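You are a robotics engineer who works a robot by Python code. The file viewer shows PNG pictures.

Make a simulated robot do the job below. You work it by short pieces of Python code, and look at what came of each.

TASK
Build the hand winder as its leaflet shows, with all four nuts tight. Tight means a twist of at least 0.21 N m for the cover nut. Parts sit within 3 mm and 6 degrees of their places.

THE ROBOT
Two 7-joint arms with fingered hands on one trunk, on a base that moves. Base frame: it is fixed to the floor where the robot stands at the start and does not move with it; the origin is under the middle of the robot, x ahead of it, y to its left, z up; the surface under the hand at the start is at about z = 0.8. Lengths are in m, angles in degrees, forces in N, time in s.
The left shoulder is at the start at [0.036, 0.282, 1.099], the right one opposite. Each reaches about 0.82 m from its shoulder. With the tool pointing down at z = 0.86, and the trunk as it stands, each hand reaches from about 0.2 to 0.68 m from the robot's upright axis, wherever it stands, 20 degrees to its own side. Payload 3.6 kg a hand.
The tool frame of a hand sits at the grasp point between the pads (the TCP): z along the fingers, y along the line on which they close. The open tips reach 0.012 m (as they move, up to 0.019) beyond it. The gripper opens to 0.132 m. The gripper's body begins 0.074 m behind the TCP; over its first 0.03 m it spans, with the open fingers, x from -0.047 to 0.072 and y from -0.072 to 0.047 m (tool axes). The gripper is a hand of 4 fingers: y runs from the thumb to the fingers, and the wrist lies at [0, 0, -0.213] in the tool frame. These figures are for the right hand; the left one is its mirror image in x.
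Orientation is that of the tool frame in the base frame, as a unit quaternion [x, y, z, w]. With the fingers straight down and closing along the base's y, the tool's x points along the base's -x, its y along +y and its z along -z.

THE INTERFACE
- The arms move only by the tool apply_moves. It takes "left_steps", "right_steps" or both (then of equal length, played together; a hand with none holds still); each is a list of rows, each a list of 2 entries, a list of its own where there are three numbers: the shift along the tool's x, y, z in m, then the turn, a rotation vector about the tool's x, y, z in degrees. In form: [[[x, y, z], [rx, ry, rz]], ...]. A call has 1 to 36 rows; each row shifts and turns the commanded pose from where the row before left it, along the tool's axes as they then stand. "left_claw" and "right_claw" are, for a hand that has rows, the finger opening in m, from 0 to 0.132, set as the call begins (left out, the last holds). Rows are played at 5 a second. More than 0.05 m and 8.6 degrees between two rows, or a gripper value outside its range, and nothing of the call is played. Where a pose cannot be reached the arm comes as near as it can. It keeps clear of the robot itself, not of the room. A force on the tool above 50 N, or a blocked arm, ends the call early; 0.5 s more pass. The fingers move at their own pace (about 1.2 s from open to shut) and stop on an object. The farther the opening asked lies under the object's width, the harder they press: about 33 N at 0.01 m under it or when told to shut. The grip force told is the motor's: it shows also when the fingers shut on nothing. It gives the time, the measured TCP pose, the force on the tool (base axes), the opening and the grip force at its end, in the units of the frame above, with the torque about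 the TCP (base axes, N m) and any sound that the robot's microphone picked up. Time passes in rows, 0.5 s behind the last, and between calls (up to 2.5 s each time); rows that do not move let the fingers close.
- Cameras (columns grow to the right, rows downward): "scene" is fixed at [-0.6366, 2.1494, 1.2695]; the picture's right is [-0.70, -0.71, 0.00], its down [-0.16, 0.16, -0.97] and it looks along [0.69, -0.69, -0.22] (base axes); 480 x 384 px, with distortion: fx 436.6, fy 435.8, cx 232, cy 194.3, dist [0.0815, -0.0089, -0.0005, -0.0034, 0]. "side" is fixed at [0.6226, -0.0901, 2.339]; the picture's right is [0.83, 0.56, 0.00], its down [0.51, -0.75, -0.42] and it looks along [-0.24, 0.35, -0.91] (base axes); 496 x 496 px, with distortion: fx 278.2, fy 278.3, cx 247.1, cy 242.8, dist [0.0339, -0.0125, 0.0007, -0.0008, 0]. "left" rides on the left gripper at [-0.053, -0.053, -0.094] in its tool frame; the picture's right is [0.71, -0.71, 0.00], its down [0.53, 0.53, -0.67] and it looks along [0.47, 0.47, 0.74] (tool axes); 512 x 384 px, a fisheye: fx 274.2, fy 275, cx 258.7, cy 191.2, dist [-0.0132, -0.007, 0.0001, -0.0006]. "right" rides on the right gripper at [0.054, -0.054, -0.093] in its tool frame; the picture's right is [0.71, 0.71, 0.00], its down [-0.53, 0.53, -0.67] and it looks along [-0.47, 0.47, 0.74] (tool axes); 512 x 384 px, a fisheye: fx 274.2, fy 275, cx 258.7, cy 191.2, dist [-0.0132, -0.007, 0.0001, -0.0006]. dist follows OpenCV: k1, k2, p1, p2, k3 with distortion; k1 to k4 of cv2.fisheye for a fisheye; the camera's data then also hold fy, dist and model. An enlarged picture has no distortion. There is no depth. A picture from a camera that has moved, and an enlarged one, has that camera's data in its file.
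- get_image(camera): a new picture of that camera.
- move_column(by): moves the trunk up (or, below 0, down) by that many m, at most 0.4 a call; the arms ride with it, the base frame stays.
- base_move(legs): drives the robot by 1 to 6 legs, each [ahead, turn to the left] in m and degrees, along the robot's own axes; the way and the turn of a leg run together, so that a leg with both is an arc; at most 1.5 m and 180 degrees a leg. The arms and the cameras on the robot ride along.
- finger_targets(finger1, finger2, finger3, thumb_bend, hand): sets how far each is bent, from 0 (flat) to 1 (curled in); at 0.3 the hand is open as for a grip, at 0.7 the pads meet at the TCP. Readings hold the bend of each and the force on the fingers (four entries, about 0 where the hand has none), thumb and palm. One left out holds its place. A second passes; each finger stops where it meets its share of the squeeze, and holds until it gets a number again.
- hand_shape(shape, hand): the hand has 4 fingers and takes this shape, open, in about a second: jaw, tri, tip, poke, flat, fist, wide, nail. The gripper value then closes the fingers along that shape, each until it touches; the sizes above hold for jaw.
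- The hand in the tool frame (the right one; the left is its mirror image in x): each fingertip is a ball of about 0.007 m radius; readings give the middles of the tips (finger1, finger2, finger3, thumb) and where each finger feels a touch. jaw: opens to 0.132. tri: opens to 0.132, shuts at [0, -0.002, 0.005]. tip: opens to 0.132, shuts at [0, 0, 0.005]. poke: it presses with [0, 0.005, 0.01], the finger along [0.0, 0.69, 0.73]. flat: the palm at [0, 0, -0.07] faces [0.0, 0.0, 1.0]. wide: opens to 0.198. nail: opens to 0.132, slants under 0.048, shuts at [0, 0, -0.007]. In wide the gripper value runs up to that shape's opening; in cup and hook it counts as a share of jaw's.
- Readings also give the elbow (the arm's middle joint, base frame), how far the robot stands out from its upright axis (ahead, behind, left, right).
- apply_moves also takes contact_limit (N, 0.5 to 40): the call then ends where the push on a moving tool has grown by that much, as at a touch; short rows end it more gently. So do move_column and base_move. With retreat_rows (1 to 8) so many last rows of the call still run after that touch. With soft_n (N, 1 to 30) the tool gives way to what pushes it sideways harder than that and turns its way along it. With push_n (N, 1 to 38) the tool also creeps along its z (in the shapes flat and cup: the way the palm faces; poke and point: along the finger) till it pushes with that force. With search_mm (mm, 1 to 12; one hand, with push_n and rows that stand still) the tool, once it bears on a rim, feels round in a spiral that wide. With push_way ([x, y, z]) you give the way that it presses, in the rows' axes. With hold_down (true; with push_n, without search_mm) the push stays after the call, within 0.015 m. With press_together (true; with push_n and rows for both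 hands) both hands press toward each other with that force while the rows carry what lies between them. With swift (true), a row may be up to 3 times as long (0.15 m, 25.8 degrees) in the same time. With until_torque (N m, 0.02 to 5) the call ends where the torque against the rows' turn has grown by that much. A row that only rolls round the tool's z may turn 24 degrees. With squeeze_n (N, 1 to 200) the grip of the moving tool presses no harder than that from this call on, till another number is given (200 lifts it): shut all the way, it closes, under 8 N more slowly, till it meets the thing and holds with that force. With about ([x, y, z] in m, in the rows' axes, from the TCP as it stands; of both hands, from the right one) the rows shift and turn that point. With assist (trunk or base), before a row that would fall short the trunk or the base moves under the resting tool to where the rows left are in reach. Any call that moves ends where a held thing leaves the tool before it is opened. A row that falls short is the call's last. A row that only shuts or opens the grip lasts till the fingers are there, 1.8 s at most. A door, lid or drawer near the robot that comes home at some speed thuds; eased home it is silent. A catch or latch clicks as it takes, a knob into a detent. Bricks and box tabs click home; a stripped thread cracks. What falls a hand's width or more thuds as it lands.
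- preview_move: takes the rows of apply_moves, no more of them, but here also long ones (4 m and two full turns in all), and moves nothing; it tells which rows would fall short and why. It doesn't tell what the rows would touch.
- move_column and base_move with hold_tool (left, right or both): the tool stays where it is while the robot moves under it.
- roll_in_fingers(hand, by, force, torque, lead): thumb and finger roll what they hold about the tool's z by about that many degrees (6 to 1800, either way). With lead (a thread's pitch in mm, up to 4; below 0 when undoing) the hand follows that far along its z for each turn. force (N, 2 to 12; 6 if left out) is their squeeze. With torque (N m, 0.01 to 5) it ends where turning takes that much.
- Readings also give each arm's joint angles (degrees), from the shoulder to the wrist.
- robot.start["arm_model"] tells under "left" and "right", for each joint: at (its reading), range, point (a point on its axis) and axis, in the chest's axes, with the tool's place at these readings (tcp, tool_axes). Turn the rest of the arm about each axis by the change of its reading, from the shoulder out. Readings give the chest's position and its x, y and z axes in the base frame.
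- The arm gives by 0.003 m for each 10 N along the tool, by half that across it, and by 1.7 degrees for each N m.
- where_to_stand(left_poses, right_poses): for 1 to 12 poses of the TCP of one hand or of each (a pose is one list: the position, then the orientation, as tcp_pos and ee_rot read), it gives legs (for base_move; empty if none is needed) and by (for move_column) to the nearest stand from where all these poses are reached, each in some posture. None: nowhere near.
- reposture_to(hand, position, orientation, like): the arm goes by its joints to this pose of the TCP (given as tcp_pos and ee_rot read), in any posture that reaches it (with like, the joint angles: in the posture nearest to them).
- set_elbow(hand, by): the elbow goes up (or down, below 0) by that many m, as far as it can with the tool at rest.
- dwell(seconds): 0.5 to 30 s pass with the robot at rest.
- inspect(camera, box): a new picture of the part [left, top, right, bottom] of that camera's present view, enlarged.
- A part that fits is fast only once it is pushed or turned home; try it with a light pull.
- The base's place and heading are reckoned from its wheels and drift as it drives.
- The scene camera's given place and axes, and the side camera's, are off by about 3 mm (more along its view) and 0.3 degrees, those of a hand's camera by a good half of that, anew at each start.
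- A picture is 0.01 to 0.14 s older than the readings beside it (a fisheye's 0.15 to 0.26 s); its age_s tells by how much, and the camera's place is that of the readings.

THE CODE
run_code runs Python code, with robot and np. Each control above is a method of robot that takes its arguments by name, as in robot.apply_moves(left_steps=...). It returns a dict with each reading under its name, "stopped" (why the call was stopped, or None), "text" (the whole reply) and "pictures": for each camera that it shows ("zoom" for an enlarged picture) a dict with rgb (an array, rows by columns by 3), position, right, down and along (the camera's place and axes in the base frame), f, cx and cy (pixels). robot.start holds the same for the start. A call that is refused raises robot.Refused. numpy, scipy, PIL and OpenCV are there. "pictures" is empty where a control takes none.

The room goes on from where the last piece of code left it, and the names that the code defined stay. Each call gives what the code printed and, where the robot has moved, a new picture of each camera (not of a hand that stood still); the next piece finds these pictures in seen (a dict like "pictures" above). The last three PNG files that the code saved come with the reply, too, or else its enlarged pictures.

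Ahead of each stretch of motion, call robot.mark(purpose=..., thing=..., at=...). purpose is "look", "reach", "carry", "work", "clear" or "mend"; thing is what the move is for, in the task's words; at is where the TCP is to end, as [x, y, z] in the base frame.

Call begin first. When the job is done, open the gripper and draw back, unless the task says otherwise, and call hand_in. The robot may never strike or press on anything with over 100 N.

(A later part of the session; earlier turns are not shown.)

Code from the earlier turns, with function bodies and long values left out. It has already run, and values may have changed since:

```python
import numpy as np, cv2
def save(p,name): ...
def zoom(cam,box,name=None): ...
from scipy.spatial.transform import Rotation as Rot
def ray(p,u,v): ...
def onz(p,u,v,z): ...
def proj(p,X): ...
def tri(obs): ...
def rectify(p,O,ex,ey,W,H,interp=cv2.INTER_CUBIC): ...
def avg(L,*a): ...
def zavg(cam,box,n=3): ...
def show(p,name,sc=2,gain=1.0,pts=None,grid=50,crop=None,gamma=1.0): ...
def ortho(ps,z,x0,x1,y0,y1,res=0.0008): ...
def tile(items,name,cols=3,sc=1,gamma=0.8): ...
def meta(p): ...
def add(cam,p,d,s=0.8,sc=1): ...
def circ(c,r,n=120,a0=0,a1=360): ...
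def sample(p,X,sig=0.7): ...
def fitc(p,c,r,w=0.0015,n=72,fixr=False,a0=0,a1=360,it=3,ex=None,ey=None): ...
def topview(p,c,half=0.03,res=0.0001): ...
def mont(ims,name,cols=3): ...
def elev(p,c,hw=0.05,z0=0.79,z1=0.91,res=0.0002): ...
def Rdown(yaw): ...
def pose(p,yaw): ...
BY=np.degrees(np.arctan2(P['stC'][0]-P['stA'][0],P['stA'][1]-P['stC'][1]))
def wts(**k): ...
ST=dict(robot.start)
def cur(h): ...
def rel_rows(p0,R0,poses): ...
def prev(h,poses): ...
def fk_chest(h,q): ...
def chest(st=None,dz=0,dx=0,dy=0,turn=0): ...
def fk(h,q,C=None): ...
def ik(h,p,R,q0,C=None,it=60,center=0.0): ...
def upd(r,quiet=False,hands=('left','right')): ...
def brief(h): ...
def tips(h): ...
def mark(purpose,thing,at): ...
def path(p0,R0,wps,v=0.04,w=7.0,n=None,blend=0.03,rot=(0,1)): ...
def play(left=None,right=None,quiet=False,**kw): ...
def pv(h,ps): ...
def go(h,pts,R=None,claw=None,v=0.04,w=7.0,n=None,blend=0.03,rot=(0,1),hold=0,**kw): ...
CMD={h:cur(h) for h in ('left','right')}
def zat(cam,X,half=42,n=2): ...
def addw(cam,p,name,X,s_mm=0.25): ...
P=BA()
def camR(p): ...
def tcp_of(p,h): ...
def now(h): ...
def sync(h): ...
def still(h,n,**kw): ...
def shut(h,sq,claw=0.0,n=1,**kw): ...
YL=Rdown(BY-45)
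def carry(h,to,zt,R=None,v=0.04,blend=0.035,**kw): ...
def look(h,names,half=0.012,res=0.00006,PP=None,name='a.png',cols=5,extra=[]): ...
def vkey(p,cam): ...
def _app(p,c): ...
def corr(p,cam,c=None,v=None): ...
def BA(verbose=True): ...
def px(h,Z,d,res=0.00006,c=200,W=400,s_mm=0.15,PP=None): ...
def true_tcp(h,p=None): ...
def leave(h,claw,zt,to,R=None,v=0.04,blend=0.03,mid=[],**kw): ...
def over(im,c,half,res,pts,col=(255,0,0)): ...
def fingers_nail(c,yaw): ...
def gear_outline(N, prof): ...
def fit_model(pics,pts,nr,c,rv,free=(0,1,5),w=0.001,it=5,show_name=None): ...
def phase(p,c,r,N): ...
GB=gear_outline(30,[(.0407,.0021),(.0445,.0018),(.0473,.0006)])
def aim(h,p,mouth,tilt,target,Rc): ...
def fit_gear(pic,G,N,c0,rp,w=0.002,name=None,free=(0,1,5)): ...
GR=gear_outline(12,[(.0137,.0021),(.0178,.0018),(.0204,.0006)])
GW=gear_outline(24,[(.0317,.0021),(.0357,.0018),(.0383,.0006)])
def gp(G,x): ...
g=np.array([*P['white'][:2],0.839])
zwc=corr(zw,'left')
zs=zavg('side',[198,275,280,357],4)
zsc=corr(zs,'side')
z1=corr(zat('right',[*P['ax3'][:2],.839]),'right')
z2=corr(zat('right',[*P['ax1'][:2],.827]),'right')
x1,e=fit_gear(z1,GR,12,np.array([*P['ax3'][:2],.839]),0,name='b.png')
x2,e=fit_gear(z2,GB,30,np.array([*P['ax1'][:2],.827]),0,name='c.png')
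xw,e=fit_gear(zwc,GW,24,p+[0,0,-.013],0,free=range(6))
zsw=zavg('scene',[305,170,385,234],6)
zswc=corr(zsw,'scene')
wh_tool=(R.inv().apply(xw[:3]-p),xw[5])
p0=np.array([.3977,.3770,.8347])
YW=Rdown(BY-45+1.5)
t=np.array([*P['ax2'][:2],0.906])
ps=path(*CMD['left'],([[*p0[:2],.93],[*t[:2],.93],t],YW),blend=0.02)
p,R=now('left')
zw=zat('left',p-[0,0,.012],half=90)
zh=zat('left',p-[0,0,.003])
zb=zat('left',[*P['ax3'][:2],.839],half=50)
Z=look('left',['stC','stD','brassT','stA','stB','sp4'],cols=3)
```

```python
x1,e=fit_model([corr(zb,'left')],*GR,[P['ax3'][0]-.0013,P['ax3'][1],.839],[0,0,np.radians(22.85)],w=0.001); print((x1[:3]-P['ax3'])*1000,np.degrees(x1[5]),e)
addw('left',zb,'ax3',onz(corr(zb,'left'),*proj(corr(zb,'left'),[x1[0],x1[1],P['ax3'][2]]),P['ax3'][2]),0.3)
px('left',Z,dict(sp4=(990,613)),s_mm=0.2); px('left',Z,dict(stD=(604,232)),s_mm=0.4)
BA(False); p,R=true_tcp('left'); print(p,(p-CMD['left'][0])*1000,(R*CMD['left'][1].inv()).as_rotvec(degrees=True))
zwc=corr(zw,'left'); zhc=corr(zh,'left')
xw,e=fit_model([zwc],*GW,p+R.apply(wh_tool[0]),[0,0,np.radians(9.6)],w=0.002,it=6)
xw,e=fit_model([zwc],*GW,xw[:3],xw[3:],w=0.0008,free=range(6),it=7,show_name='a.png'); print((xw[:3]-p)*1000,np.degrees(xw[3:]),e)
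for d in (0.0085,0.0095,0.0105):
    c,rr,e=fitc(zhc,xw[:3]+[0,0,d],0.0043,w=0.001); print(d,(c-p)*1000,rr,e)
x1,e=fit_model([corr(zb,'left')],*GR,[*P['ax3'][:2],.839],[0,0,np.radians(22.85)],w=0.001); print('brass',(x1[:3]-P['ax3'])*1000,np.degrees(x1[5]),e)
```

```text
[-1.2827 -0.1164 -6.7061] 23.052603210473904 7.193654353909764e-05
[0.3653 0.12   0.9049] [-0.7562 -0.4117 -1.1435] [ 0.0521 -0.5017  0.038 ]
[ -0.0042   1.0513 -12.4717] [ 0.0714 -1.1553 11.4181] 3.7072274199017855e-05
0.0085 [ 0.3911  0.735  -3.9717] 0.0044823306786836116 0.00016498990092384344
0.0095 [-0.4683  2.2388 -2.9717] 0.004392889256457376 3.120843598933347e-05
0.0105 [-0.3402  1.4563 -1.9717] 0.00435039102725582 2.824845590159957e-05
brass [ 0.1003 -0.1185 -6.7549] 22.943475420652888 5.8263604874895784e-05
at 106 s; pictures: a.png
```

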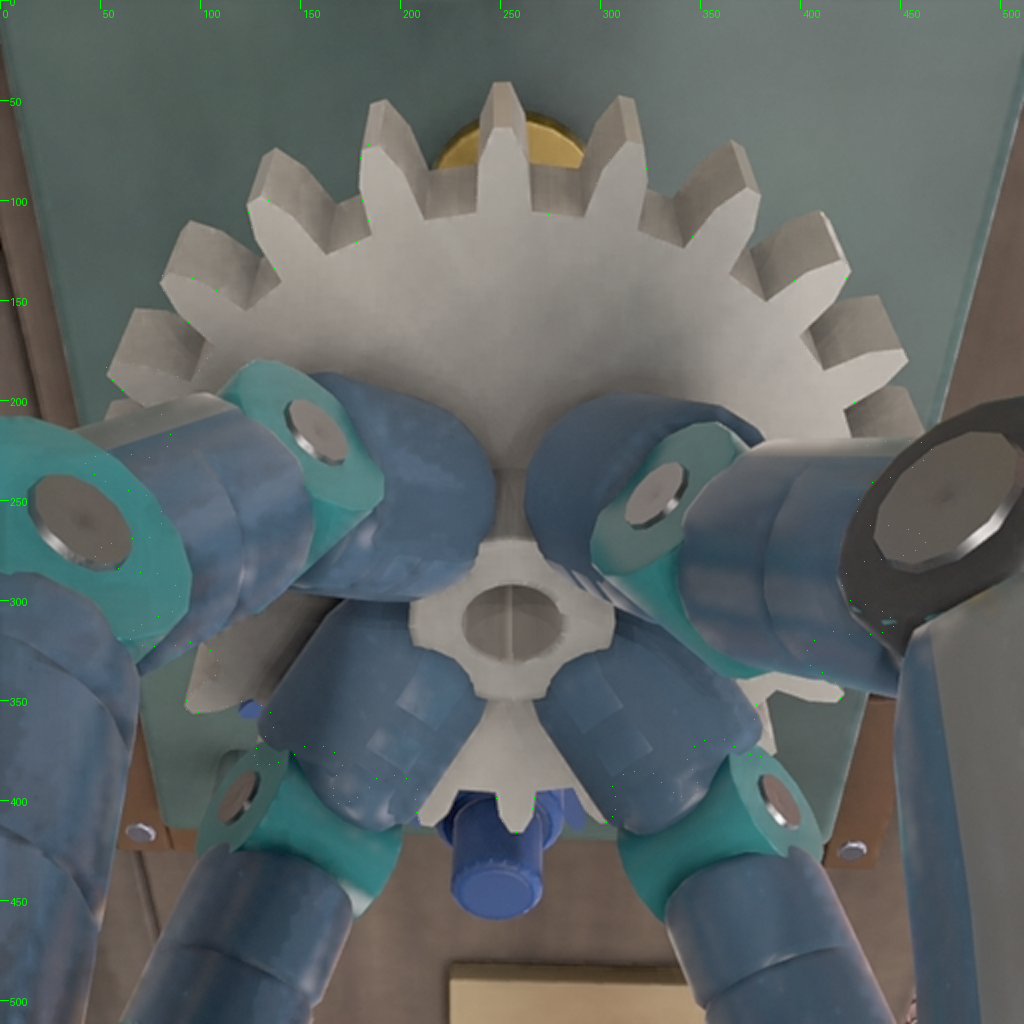

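```python
tilt=[xw[3],xw[4],0]; mouth=xw[:3]+Rot.from_rotvec(tilt).apply([0,0,-.022])
t,Rt=aim('left',p,mouth,[xw[3],xw[4],np.radians(1.8)],P['ax2']+[0,0,0.002],YW); print(t,(t-p)*1000)
CMD['left']=(p,YW)
ps=[(t,Rt)]+[(t-[0,0,d],Rt) for d in np.linspace(0,0.053,12)[1:]]
r=play(left=ps,contact_limit=3.5)
```

```text
[0.3662 0.1195 0.9024] [ 0.9027 -0.5349 -2.4199]
t 109.3 stopped stopped in row 12 (left hand): the force on the tool changed by as much as was asked; the commanded pose now lies on the row's line, as far along as the tool got ['left_touch: [[-0.008, 0.0001, 0.0047], [0.0008, 0.0086, 0.0049], [0.0086, 0.0, 0.0041], [0.0001, -0.0096, 0.0046]]', "left joints allow a turn about the tool's z of: [130.0, -230.0]", "stopped in row 12 (left hand): the force on the tool changed by as much as was asked; the commanded pose now lies on the row's line, as far along as the tool got"]
  left [0.3678 0.1198 0.8526] err [0. 0. 0.] [-0.09 -0.5   0.15] F [-1.4, -2.2, 3.3] M [-0.02, -0.05, -0.02] w 0.014 grip 15.4 [12.8, 15.3, 14.0, 0.0, 16.4, 0.0] q [  57   36  -70  110 -115   90  -45]
at 109 s; pictures: scene, left, side
```

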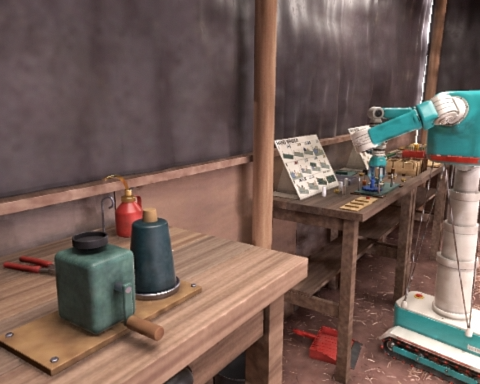

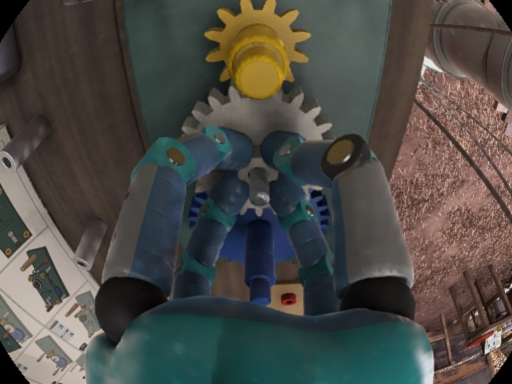

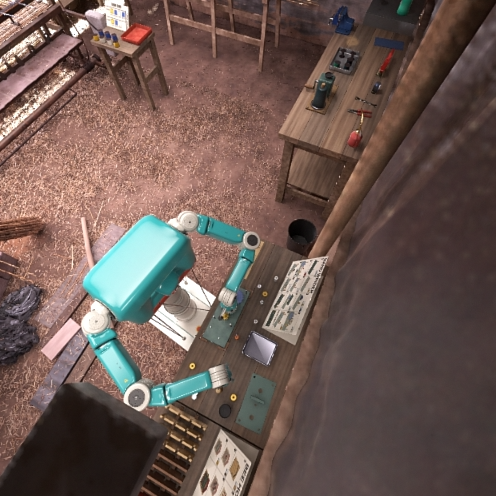

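```python
CMD['left']=(np.array([.3668,.1196,.8527]),CMD['left'][1])
mark('clear','white idler gear',[*CMD['left'][0][:2],0.915])
r=still('left',1,left_claw=0.030,quiet=True)
c=P['collar']
mark('reach','red collar',[*c[:2],0.8185])
CMD['left']=(CMD['left'][0],Rot.from_rotvec([0,-0.3,0.05],degrees=True)*CMD['left'][1])
carry('left',np.array([*c[:2],0.826]),0.915,YL,blend=0.025)
p,R=now('left'); print(p,(p-CMD['left'][0])*1000,(R*CMD['left'][1].inv()).as_rotvec(degrees=True))
z=zat('left',c); zc=corr(z,'left')
for d in (-.001,0,.001):
    cc,rr,e=fitc(zc,c+[0,0,d],0.0043,w=0.002,it=4); c2,r2,e2=fitc(zc,cc,0.009,w=0.0007); print((cc-p)*1000,rr,r2,e,e2)
show(zc,'a.png',1.5,pts=[circ(cc,rr),circ(c2,r2)])
zs=zavg('scene',[335,160,415,224],3); elev(corr(zs,'scene'),P['ax2'],0.08,0.80,0.90,0.00013).save('b.png')
```

```text
t 114.1 stopped None ["left joints allow a turn about the tool's z of: [120.0, -260.0]"]
  left [0.3002 0.3245 0.825 ] err [ 0.6  0.2 -1. ] [ 0.21  0.29 -0.36] F [-0.2, 0.5, -0.6] M [-0.03, 0.01, -0.01] w 0.0301 grip 0.0 [0.0, 0.1, 0.1, 0.1, 0.0, 0.0] q [  36   73  -64  128 -118   75  -62]
[0.2999 0.3248 0.8255] [ 0.3167  0.4551 -0.4882] [ 0.3229  0.441  -0.2591]
[ -0.514   -0.5847 -13.7416] 0.004456812503877079 0.008927549989986372 9.10789223804569e-05 2.4598863810958706e-05
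[ -0.4307  -1.272  -12.7416] 0.004436083167430917 0.008844869011210697 9.247654696254434e-05 2.3359441501963208e-05
[ -0.3158  -1.9642 -11.7416] 0.004389671362257944 0.008832590389526166 9.440801260094167e-05 3.382203508974441e-05
at 114 s; pictures: scene, left, side, a.png, b.png
```

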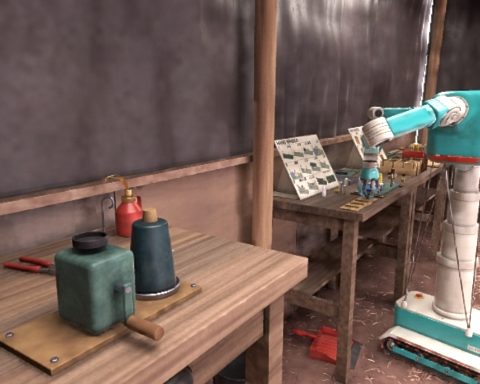

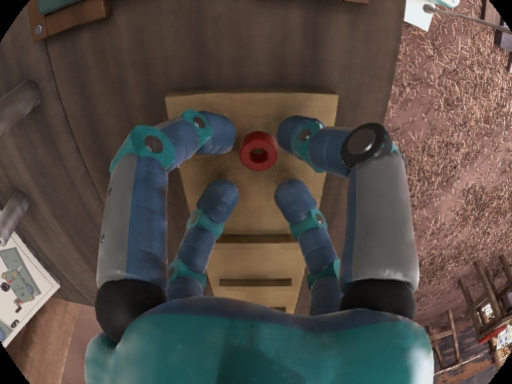

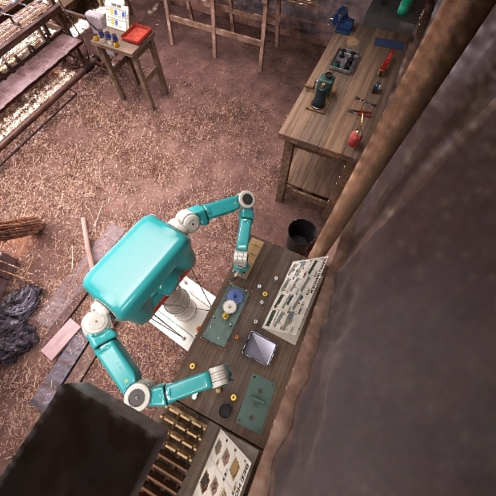

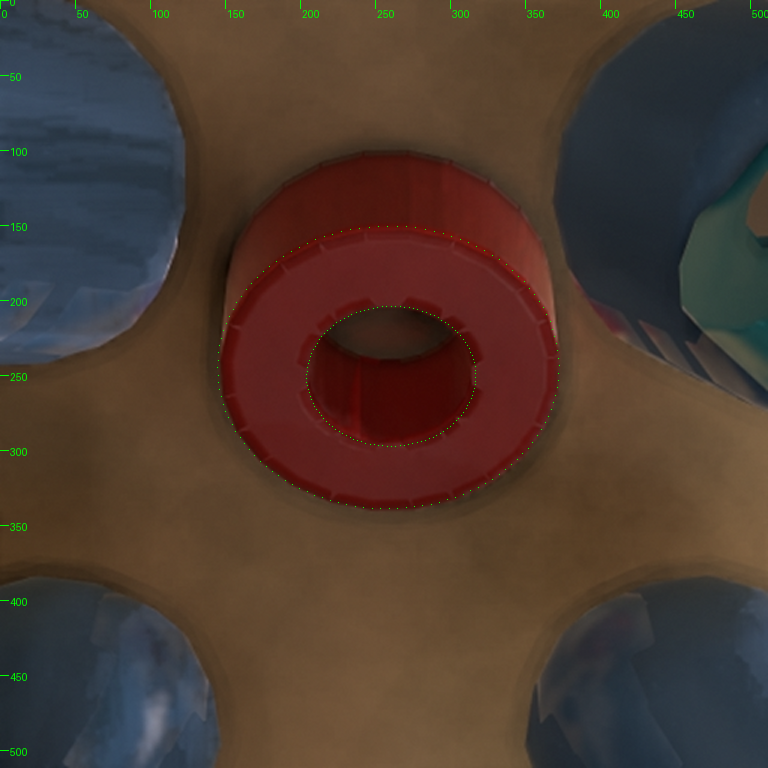

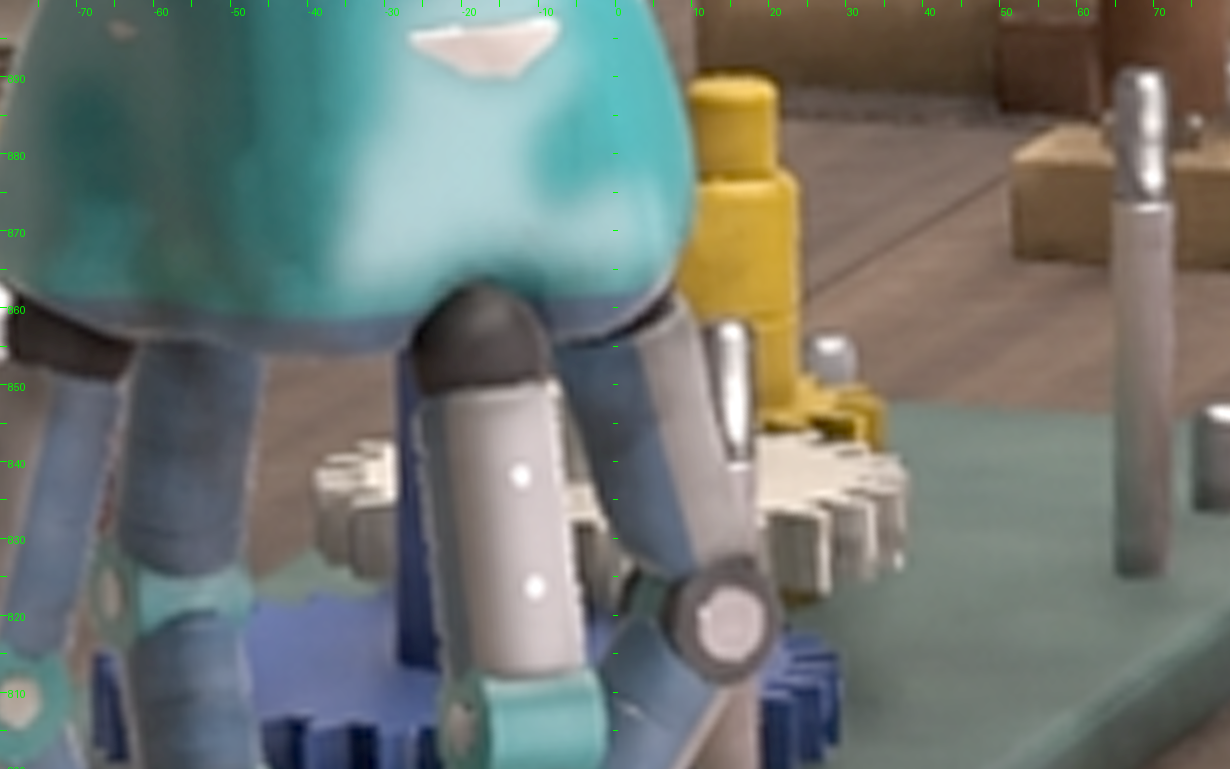

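```python
CMD['left']=(CMD['left'][0],Rot.from_rotvec([0.15,0.2,-0.15],degrees=True)*YL)
p0=CMD['left'][0]
r=play(left=[(p0+[-0.0004,-0.0009,-d],YL) for d in (0.003,0.005,0.007,0.0085,0.010)],contact_limit=1.8); tips('left')
r=shut('left',8,n=4)
p,R=now('left'); z=zat('left',c); zc=corr(z,'left')
for d in (-.001,0,.001):
    cc,rr,e=fitc(zc,c+[0,0,d],0.0043,w=0.002,it=4); print((cc-p)*1000,rr,e)
show(zc,'a.png',1.5,pts=[circ(cc,rr)])
```

```text
t 115.6 stopped stopped in row 5 (left hand): the force on the tool changed by as much as was asked; the commanded pose now lies on the row's line, as far along as the tool got ['left_touch: [[-0.0208, -0.0004, 0.0123], [-0.0001, 0.0207, 0.0134], -, -]', "left joints allow a turn about the tool's z of: [120.0, -270.0]", "stopped in row 5 (left hand): the force on the tool changed by as much as was asked; the commanded pose now lies on the row's line, as far along as the tool got"]
  left [0.3001 0.3241 0.8187] err [0. 0. 0.] [-0.14 -0.07  0.11] F [0.8, 0.5, 1.8] M [0.0, -0.02, 0.02] w 0.0299 grip 0.0 [0.8, 1.3, 0.0, 0.1, 0.1, 0.0] q [  35   73  -64  128 -119   74  -61]
  tips [[-22.0, 0.0, 5.0], [-0.1, 22.3, 4.9], [22.2, 0.7, 5.0], [-0.6, -21.8, 4.4]]
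t 117.3 stopped None ['left_mean force: [0.47, 0.27, 2.18]', 'left_touch: [[-0.0078, 0.0006, 0.0049], [0.0002, 0.0085, 0.0051], [0.0078, -0.0006, 0.0045], [0.0005, -0.0079, 0.0058]]', 'right_mean force: [0.12, -0.09, 0.19]', "left joints allow a turn about the tool's z of: [120.0, -270.0]"]
  left [0.2998 0.3242 0.8182] err [-0.3  0.1 -0.5] [-0.11  0.04  0.11] F [-1.0, 0.0, 1.1] M [0.0, 0.02, -0.03] w 0.0132 grip 7.9 [6.8, 7.9, 6.9, 0.0, 7.3, 0.0] q [  35   73  -64  128 -119   74  -62]
  tips [[-13.5, -0.5, 5.3], [0.5, 13.2, 4.0], [12.9, 0.2, 5.4], [-0.4, -12.3, 5.1]]
[ 0.6281  1.1992 -6.3247] 0.00519874588747227 0.00014768590606306956
[ 0.6975  0.4808 -5.3247] 0.005135398590960849 0.00016724369510409193
[ 0.8243 -0.2885 -4.3247] 0.00508972466035453 0.0001672462574030844
at 117 s; pictures: scene, left, side, a.png
```

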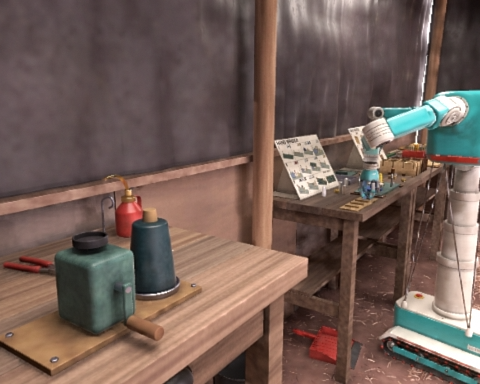

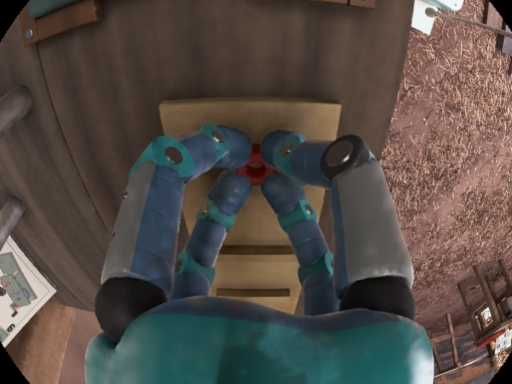

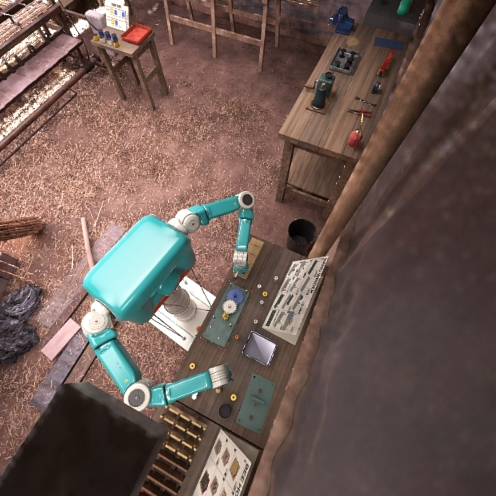

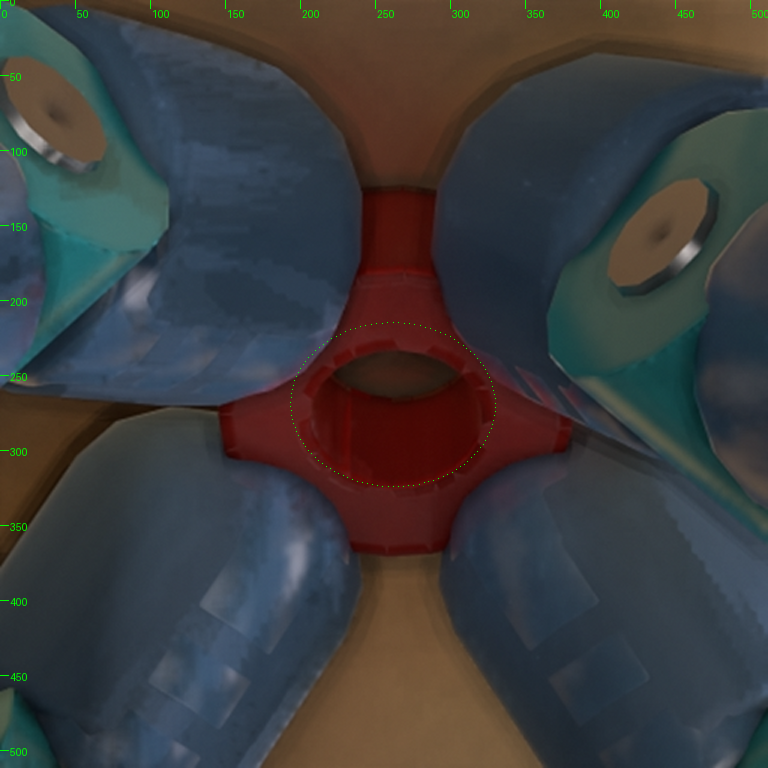

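```python
p0=np.array([.2997,.3237,.8184]); CMD['left']=(p0,YL)
t=np.array([*P['ax2'][:2],0.895])
mark('carry','red collar',[*t[:2],0.862])
lift=[(p0+[0,0,0.008*k],YL) for k in range(1,3)]
ps=lift+path(*lift[-1],([[*p0[:2],.912],[*t[:2],.912],t],YL),blend=0.025); pv('left',ps)
r=play(left=ps); tips('left')
p,R=now('left'); print(p,(p-CMD['left'][0])*1000,(R*CMD['left'][1].inv()).as_rotvec(degrees=True))
z=zat('left',p-[0,0,.005]); zc=corr(z,'left')
zb=zat('left',[*P['ax3'][:2],.839],half=50); zw=zat('left',[*P['ax2'][:2],.839],half=80)
x1,e=fit_model([corr(zb,'left')],*GR,[*P['ax3'][:2],.839],[0,0,np.radians(22.85)],w=0.002,it=7); print('brass',(x1[:3]-P['ax3'])*1000,np.degrees(x1[5]),e)
xw,e=fit_model([corr(zw,'left')],*GW,[*P['ax2'][:2],.839],[0,0,np.radians(9.6)],w=0.002,it=7,show_name='b.png'); print('white',(xw[:3]-P['ax2'])*1000,np.degrees(xw[5]),e)
Z=look('left',['ax2','stC','stD','sp4'],extra=[topview(zc,p-[0,0,.005],0.012,0.00006)],cols=5)
```

```text
every row is in reach
t 120.1 stopped None ['left_touch: [[-0.0082, 0.0001, 0.0045], [0.0, 0.0089, 0.0053], [0.0078, -0.0005, 0.0051], [-0.0002, -0.0078, 0.0042]]', "left joints allow a turn about the tool's z of: [130.0, -220.0]"]
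  left [0.366  0.1215 0.8952] err [0.  1.  0.2] [0.04 0.11 0.22] F [-0.3, 1.9, -1.3] M [-0.04, -0.03, 0.01] w 0.0132 grip 7.3 [6.6, 7.4, 6.5, 0.0, 6.9, 0.0] q [  60   38  -66  114 -111   94  -42]
  tips [[-13.5, -0.5, 5.3], [0.5, 13.2, 4.0], [12.9, 0.2, 5.4], [-0.4, -12.3, 5.1]]
[0.3658 0.1207 0.8954] [-0.1709  0.214   0.4295] [-0.0698  0.0929  0.191 ]
brass [-0.047  -0.6139 -6.7549] 22.449953722378673 3.862125177456675e-05
white [  0.105   -1.1875 -26.9659] 11.571815597450776 2.1201289701954513e-05
at 120 s; pictures: scene, left, side, b.png, a.png
```

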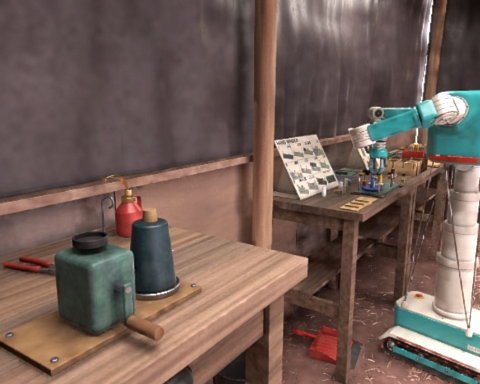

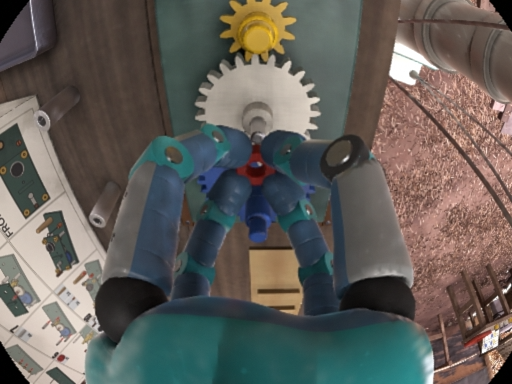

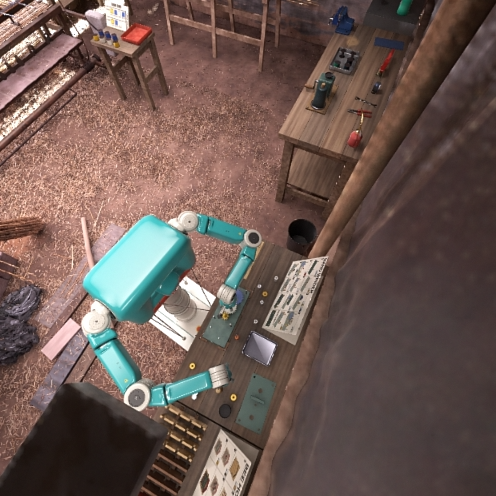

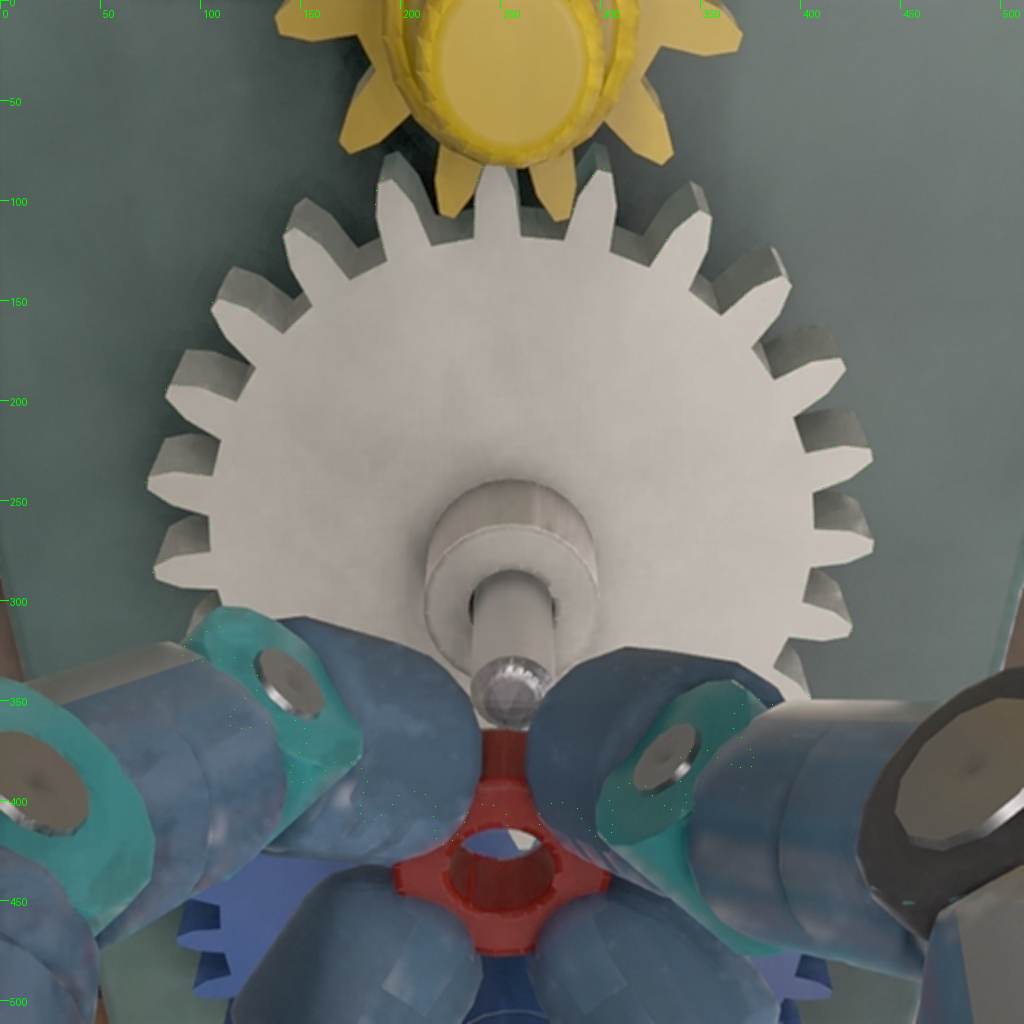

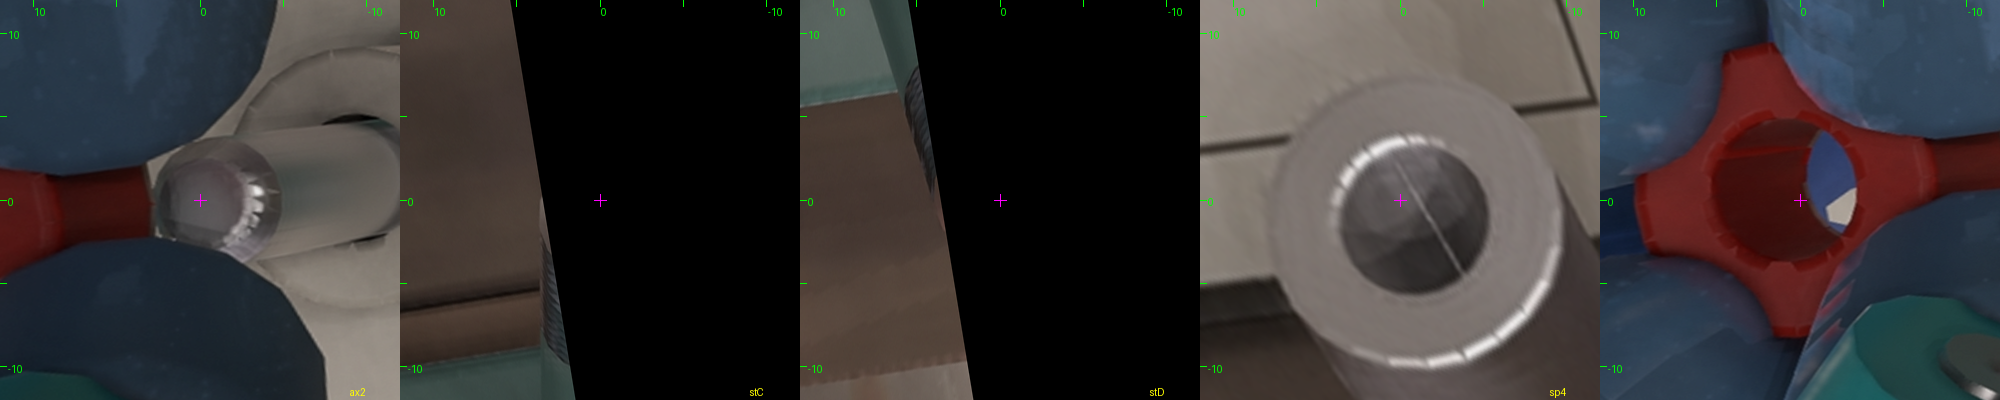

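```python
t=CMD['left'][0]+[-0.0007,-0.00125,0]
go('left',[[*t[:2],0.881]],YL,n=2,quiet=True)
r=play(left=[(np.array([*t[:2],z]),YL) for z in np.linspace(0.881,0.8575,7)[1:]],contact_limit=4); tips('left')
```

```text
t 122.7 stopped stopped in row 6 (left hand): the force on the tool changed by as much as was asked; the commanded pose now lies on the row's line, as far along as the tool got ['left_touch: [[-0.0079, -0.0003, 0.0052], [-0.0003, 0.0093, 0.0051], [0.0077, -0.0001, 0.005], [0.0001, -0.0082, 0.0046]]', "left joints allow a turn about the tool's z of: [130.0, -230.0]", "stopped in row 6 (left hand): the force on the tool changed by as much as was asked; the commanded pose now lies on the row's line, as far along as the tool got"]
  left [0.3661 0.1201 0.8637] err [0. 0. 0.] [-0.22  0.07  0.22] F [0.0, -1.1, 0.9] M [-0.02, 0.05, -0.02] w 0.0135 grip 8.3 [7.2, 7.6, 7.0, 0.0, 8.0, 0.1] q [  57   37  -68  112 -115   91  -44]
  tips [[-13.5, -0.5, 5.3], [0.5, 13.2, 4.0], [12.9, 0.2, 5.4], [-0.4, -12.3, 5.1]]
at 123 s; pictures: scene, left, side
```

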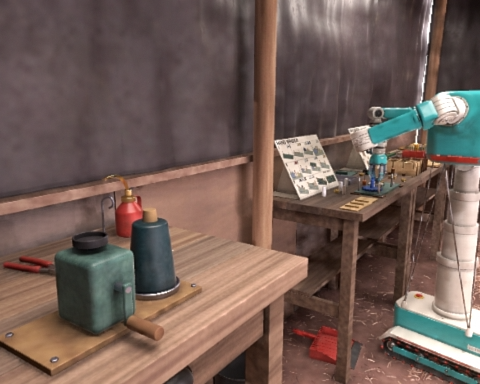

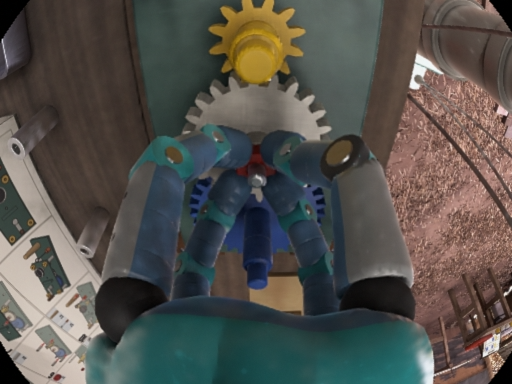

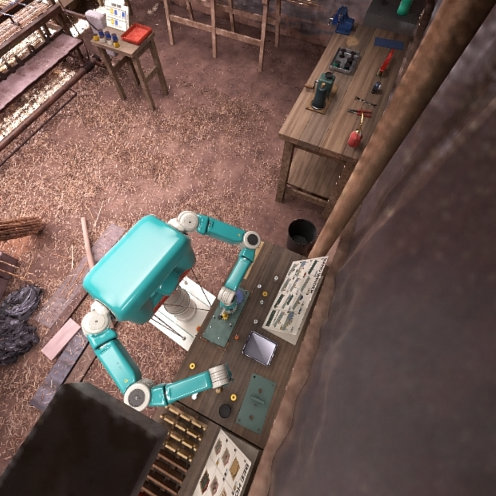

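```python
zs=zavg('scene',[335,160,415,224],4); zr=zat('right',[*P['ax2'][:2],.852],n=3)
mont([elev(corr(zs,'scene'),P['ax2'],0.04,0.81,0.89,0.0001),elev(corr(zr,'right'),P['ax2'],0.04,0.81,0.89,0.0001)],'a.png',2)
print(now('left')[0])
```

```text
[0.3668 0.1189 0.8629]
at 123 s; pictures: a.png
```

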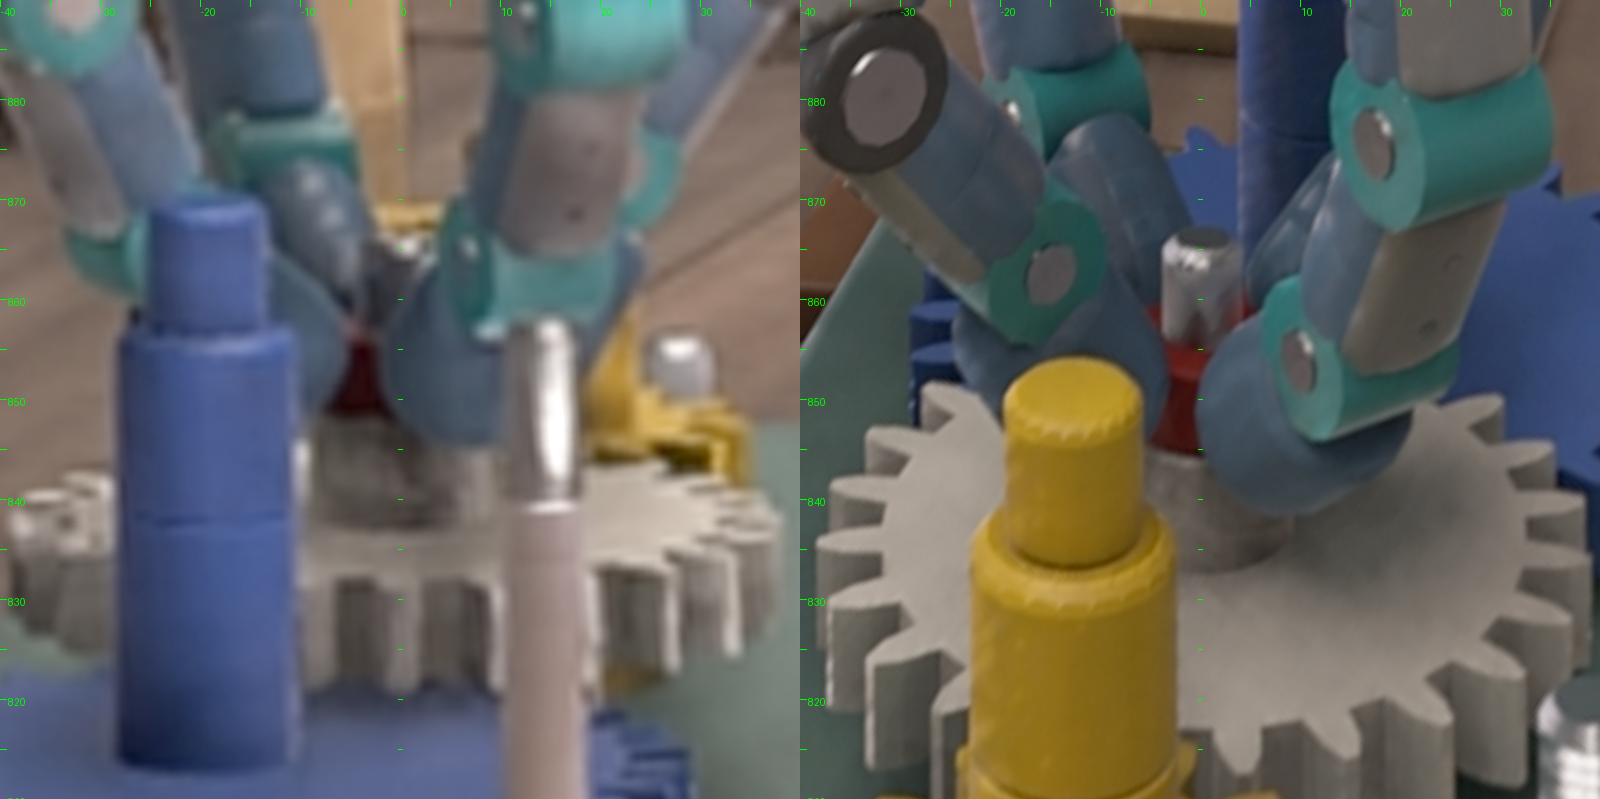

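```python
CMD['left']=(np.array([.3660,.1197,.8632]),CMD['left'][1])
mark('clear','red collar',[*CMD['left'][0][:2],0.91])
r=still('left',1,left_claw=0.032,quiet=True)
YS=Rdown(-85)
def to_spacer(n,zt=0.91):
    c=P[n]; p0=CMD['left'][0]
    mark('reach','spacer',[*c[:2],0.838])
    ps=path(*CMD['left'],([[*p0[:2],zt],[*c[:2],zt],[*c[:2],0.866]],YS),blend=0.02,w=8,rot=(0.22,0.92)); pv('left',ps)
    play(left=ps); return check_spacer(n)
def check_spacer(n):
    c=P[n]; p,R=now('left'); z=zat('left',c); zc=corr(z,'left')
    cc,rr,e=fitc(zc,c,0.0045,w=0.002,it=4); c2,r2,e2=fitc(zc,cc,0.00895,w=0.0007); print('tcp err',((p-CMD['left'][0])*1000).round(1),(R*CMD['left'][1].inv()).as_rotvec(degrees=True).round(2),'spacer-tcp',((cc-p)*1000).round(2),((c2-p)*1000).round(2),rr,r2,e,e2)
    show(zc,'a.png',1,pts=[circ(cc,rr),circ(c2,r2)]); return cc-p,e
d,e=to_spacer('sp4')
```

```text
every row is in reach
t 126.7 stopped None ["left joints allow a turn about the tool's z of: [50.0, -320.0]"]
  left [0.5248 0.1332 0.8662] err [ 0.4 -0.6  0.2] [ 0.01 -0.32  0.11] F [0.3, -0.3, -0.1] M [-0.02, 0.03, 0.0] w 0.0318 grip 0.1 [0.0, 0.0, 0.0, 0.1, 0.0, 0.2] q [  69   30  -70   72 -105   82 -120]
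tcp err [1.  0.4 0.2] [-0.01 -0.29  0.38] spacer-tcp [  0.66  -1.51 -22.11] [  0.63  -1.51 -22.11] 0.004615401030428126 0.008793971930671718 4.434374085483789e-05 4.188756025788898e-05
at 127 s; pictures: scene, left, side, a.png
```

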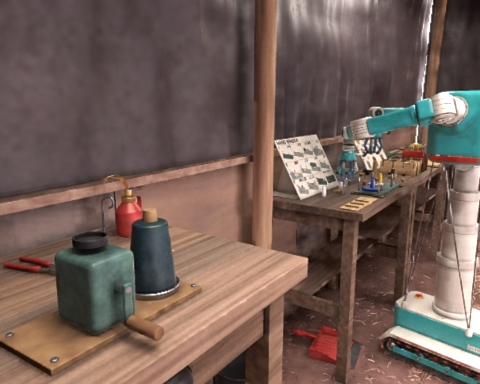

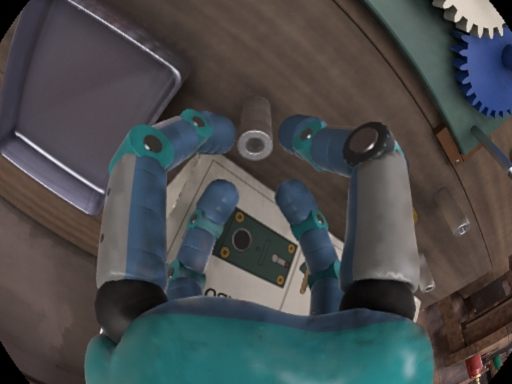

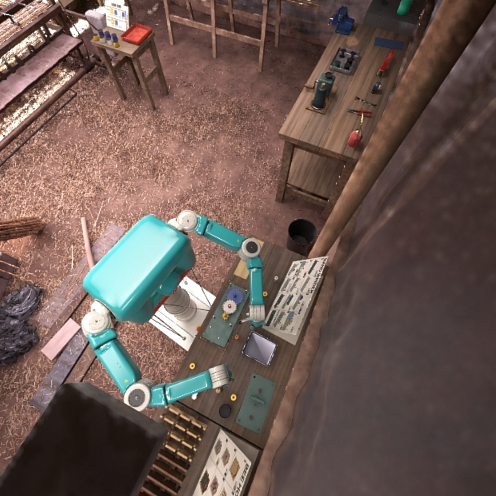

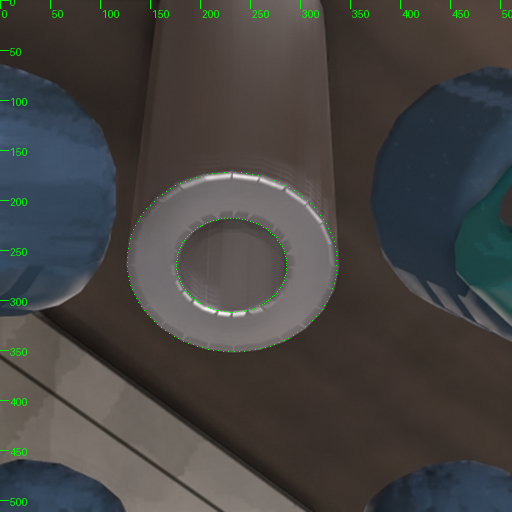

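```python
def grip_spacer(n,d):
    g=CMD['left'][0]+[d[0],d[1],0]-YS.apply([.00015,.0003,0]); g[2]=0.838
    go('left',[g],YS,n=3,quiet=True)
    shut('left',15,n=2)
    t=np.array(ST['left_touch']) if 'left_touch' in ST else None
    ok=0.012<ST['left_width']<0.018 and min([ST['left_finger forces'][i] for i in (0,1,2,4)])>4
    CMD['left']=(np.array([*P[n][:2],0.838]),YS); return ok
def over_stud(s,zt=0.93):
    t=np.array([*P[s][:2],0.922]); p0=CMD['left'][0]
    mark('carry','spacer',[*t[:2],0.852])
    ps=path(*CMD['left'],([[*p0[:2],zt],[*t[:2],zt],t],YS),blend=0.02); pv('left',ps)
    play(left=ps)
def view_stud(s,lm):
    p,R=now('left'); print('tcp err',((p-CMD['left'][0])*1000).round(1),(R*CMD['left'][1].inv()).as_rotvec(degrees=True).round(2))
    zs=zat('scene',P[s]+[0,0,.015],half=32,n=4); zr=zat('right',P[s]+[0,0,.015],n=3); zl=zat('left',p-[0,0,.025],half=60)
    mont([elev(corr(zs,'scene'),P[s],0.025,0.855,0.935,0.0001),elev(corr(zr,'right'),P[s],0.025,0.855,0.935,0.0001),elev(corr(zl,'left'),P[s],0.025,0.80,0.945,0.0001*145/80)],'b.png',3)
    z=zat('left',p+[0,0,.006]); zc=corr(z,'left')
    c,rr,e=fitc(zc,p+[0,0,.0057],0.0046,w=0.0015); print('top in hand',((c-p)*1000).round(2),rr,e)
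    return look('left',lm,extra=[topview(zc,p+[0,0,.0057],0.012,0.00006)],cols=5),z,zl
CMD['left']=(CMD['left'][0],Rot.from_rotvec([0,-0.15,0.15],degrees=True)*YS)
ok=grip_spacer('sp4',d); print(ok)
if ok:
    over_stud('stC'); Z,z,zl=view_stud('stC',['stC','pPeg','pGuide','guide'])
```

```text
t 129.2 stopped None ['left_mean force: [-0.04, 0.06, 0.23]', 'left_touch: [[-0.0079, -0.001, 0.0056], [-0.0005, 0.0071, 0.0051], [0.0093, 0.0014, 0.0066], [-0.0002, -0.0087, 0.0032]]', 'right_mean force: [0.16, -0.01, 0.07]', "left joints allow a turn about the tool's z of: [50.0, -320.0]"]
  left [0.5253 0.1335 0.8378] err [ 0.5  1.4 -0.2] [ 0.01 -0.32  0.27] F [-0.1, 0.1, -0.6] M [-0.01, -0.03, 0.02] w 0.0144 grip 15.3 [11.3, 10.3, 10.9, 0.0, 10.7, 0.0] q [  67   28  -72   69 -106   80 -122]
  tips [[-10.2, 0.1, 3.9], [0.1, 10.4, 2.3], [9.9, 0.3, 3.7], [0.2, -10.2, 3.2]]
True
every row is in reach
t 131.2 stopped None ['left_touch: [[-0.0079, -0.0014, 0.0053], [-0.0007, 0.0085, 0.0058], [0.0096, 0.0007, 0.0071], [0.0003, -0.0098, 0.0038]]', "left joints allow a turn about the tool's z of: [70.0, -280.0]"]
  left [0.4278 0.042  0.9224] err [ 1.1 -2.6  0.4] [0.15 0.33 0.27] F [0.6, 0.0, 0.3] M [-0.02, -0.01, -0.01] w 0.0143 grip 15.3 [11.7, 10.3, 10.9, 0.0, 10.6, 0.1] q [  73   25  -69   92 -104   91  -96]
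tcp err [ 0.4 -2.1  0.5] [0.01 0.22 0.37]
top in hand [ 0.51 -0.44  5.7 ] 0.005048460922162142 0.00018708265048413643
at 131 s; pictures: scene, left, side, b.png, a.png
```

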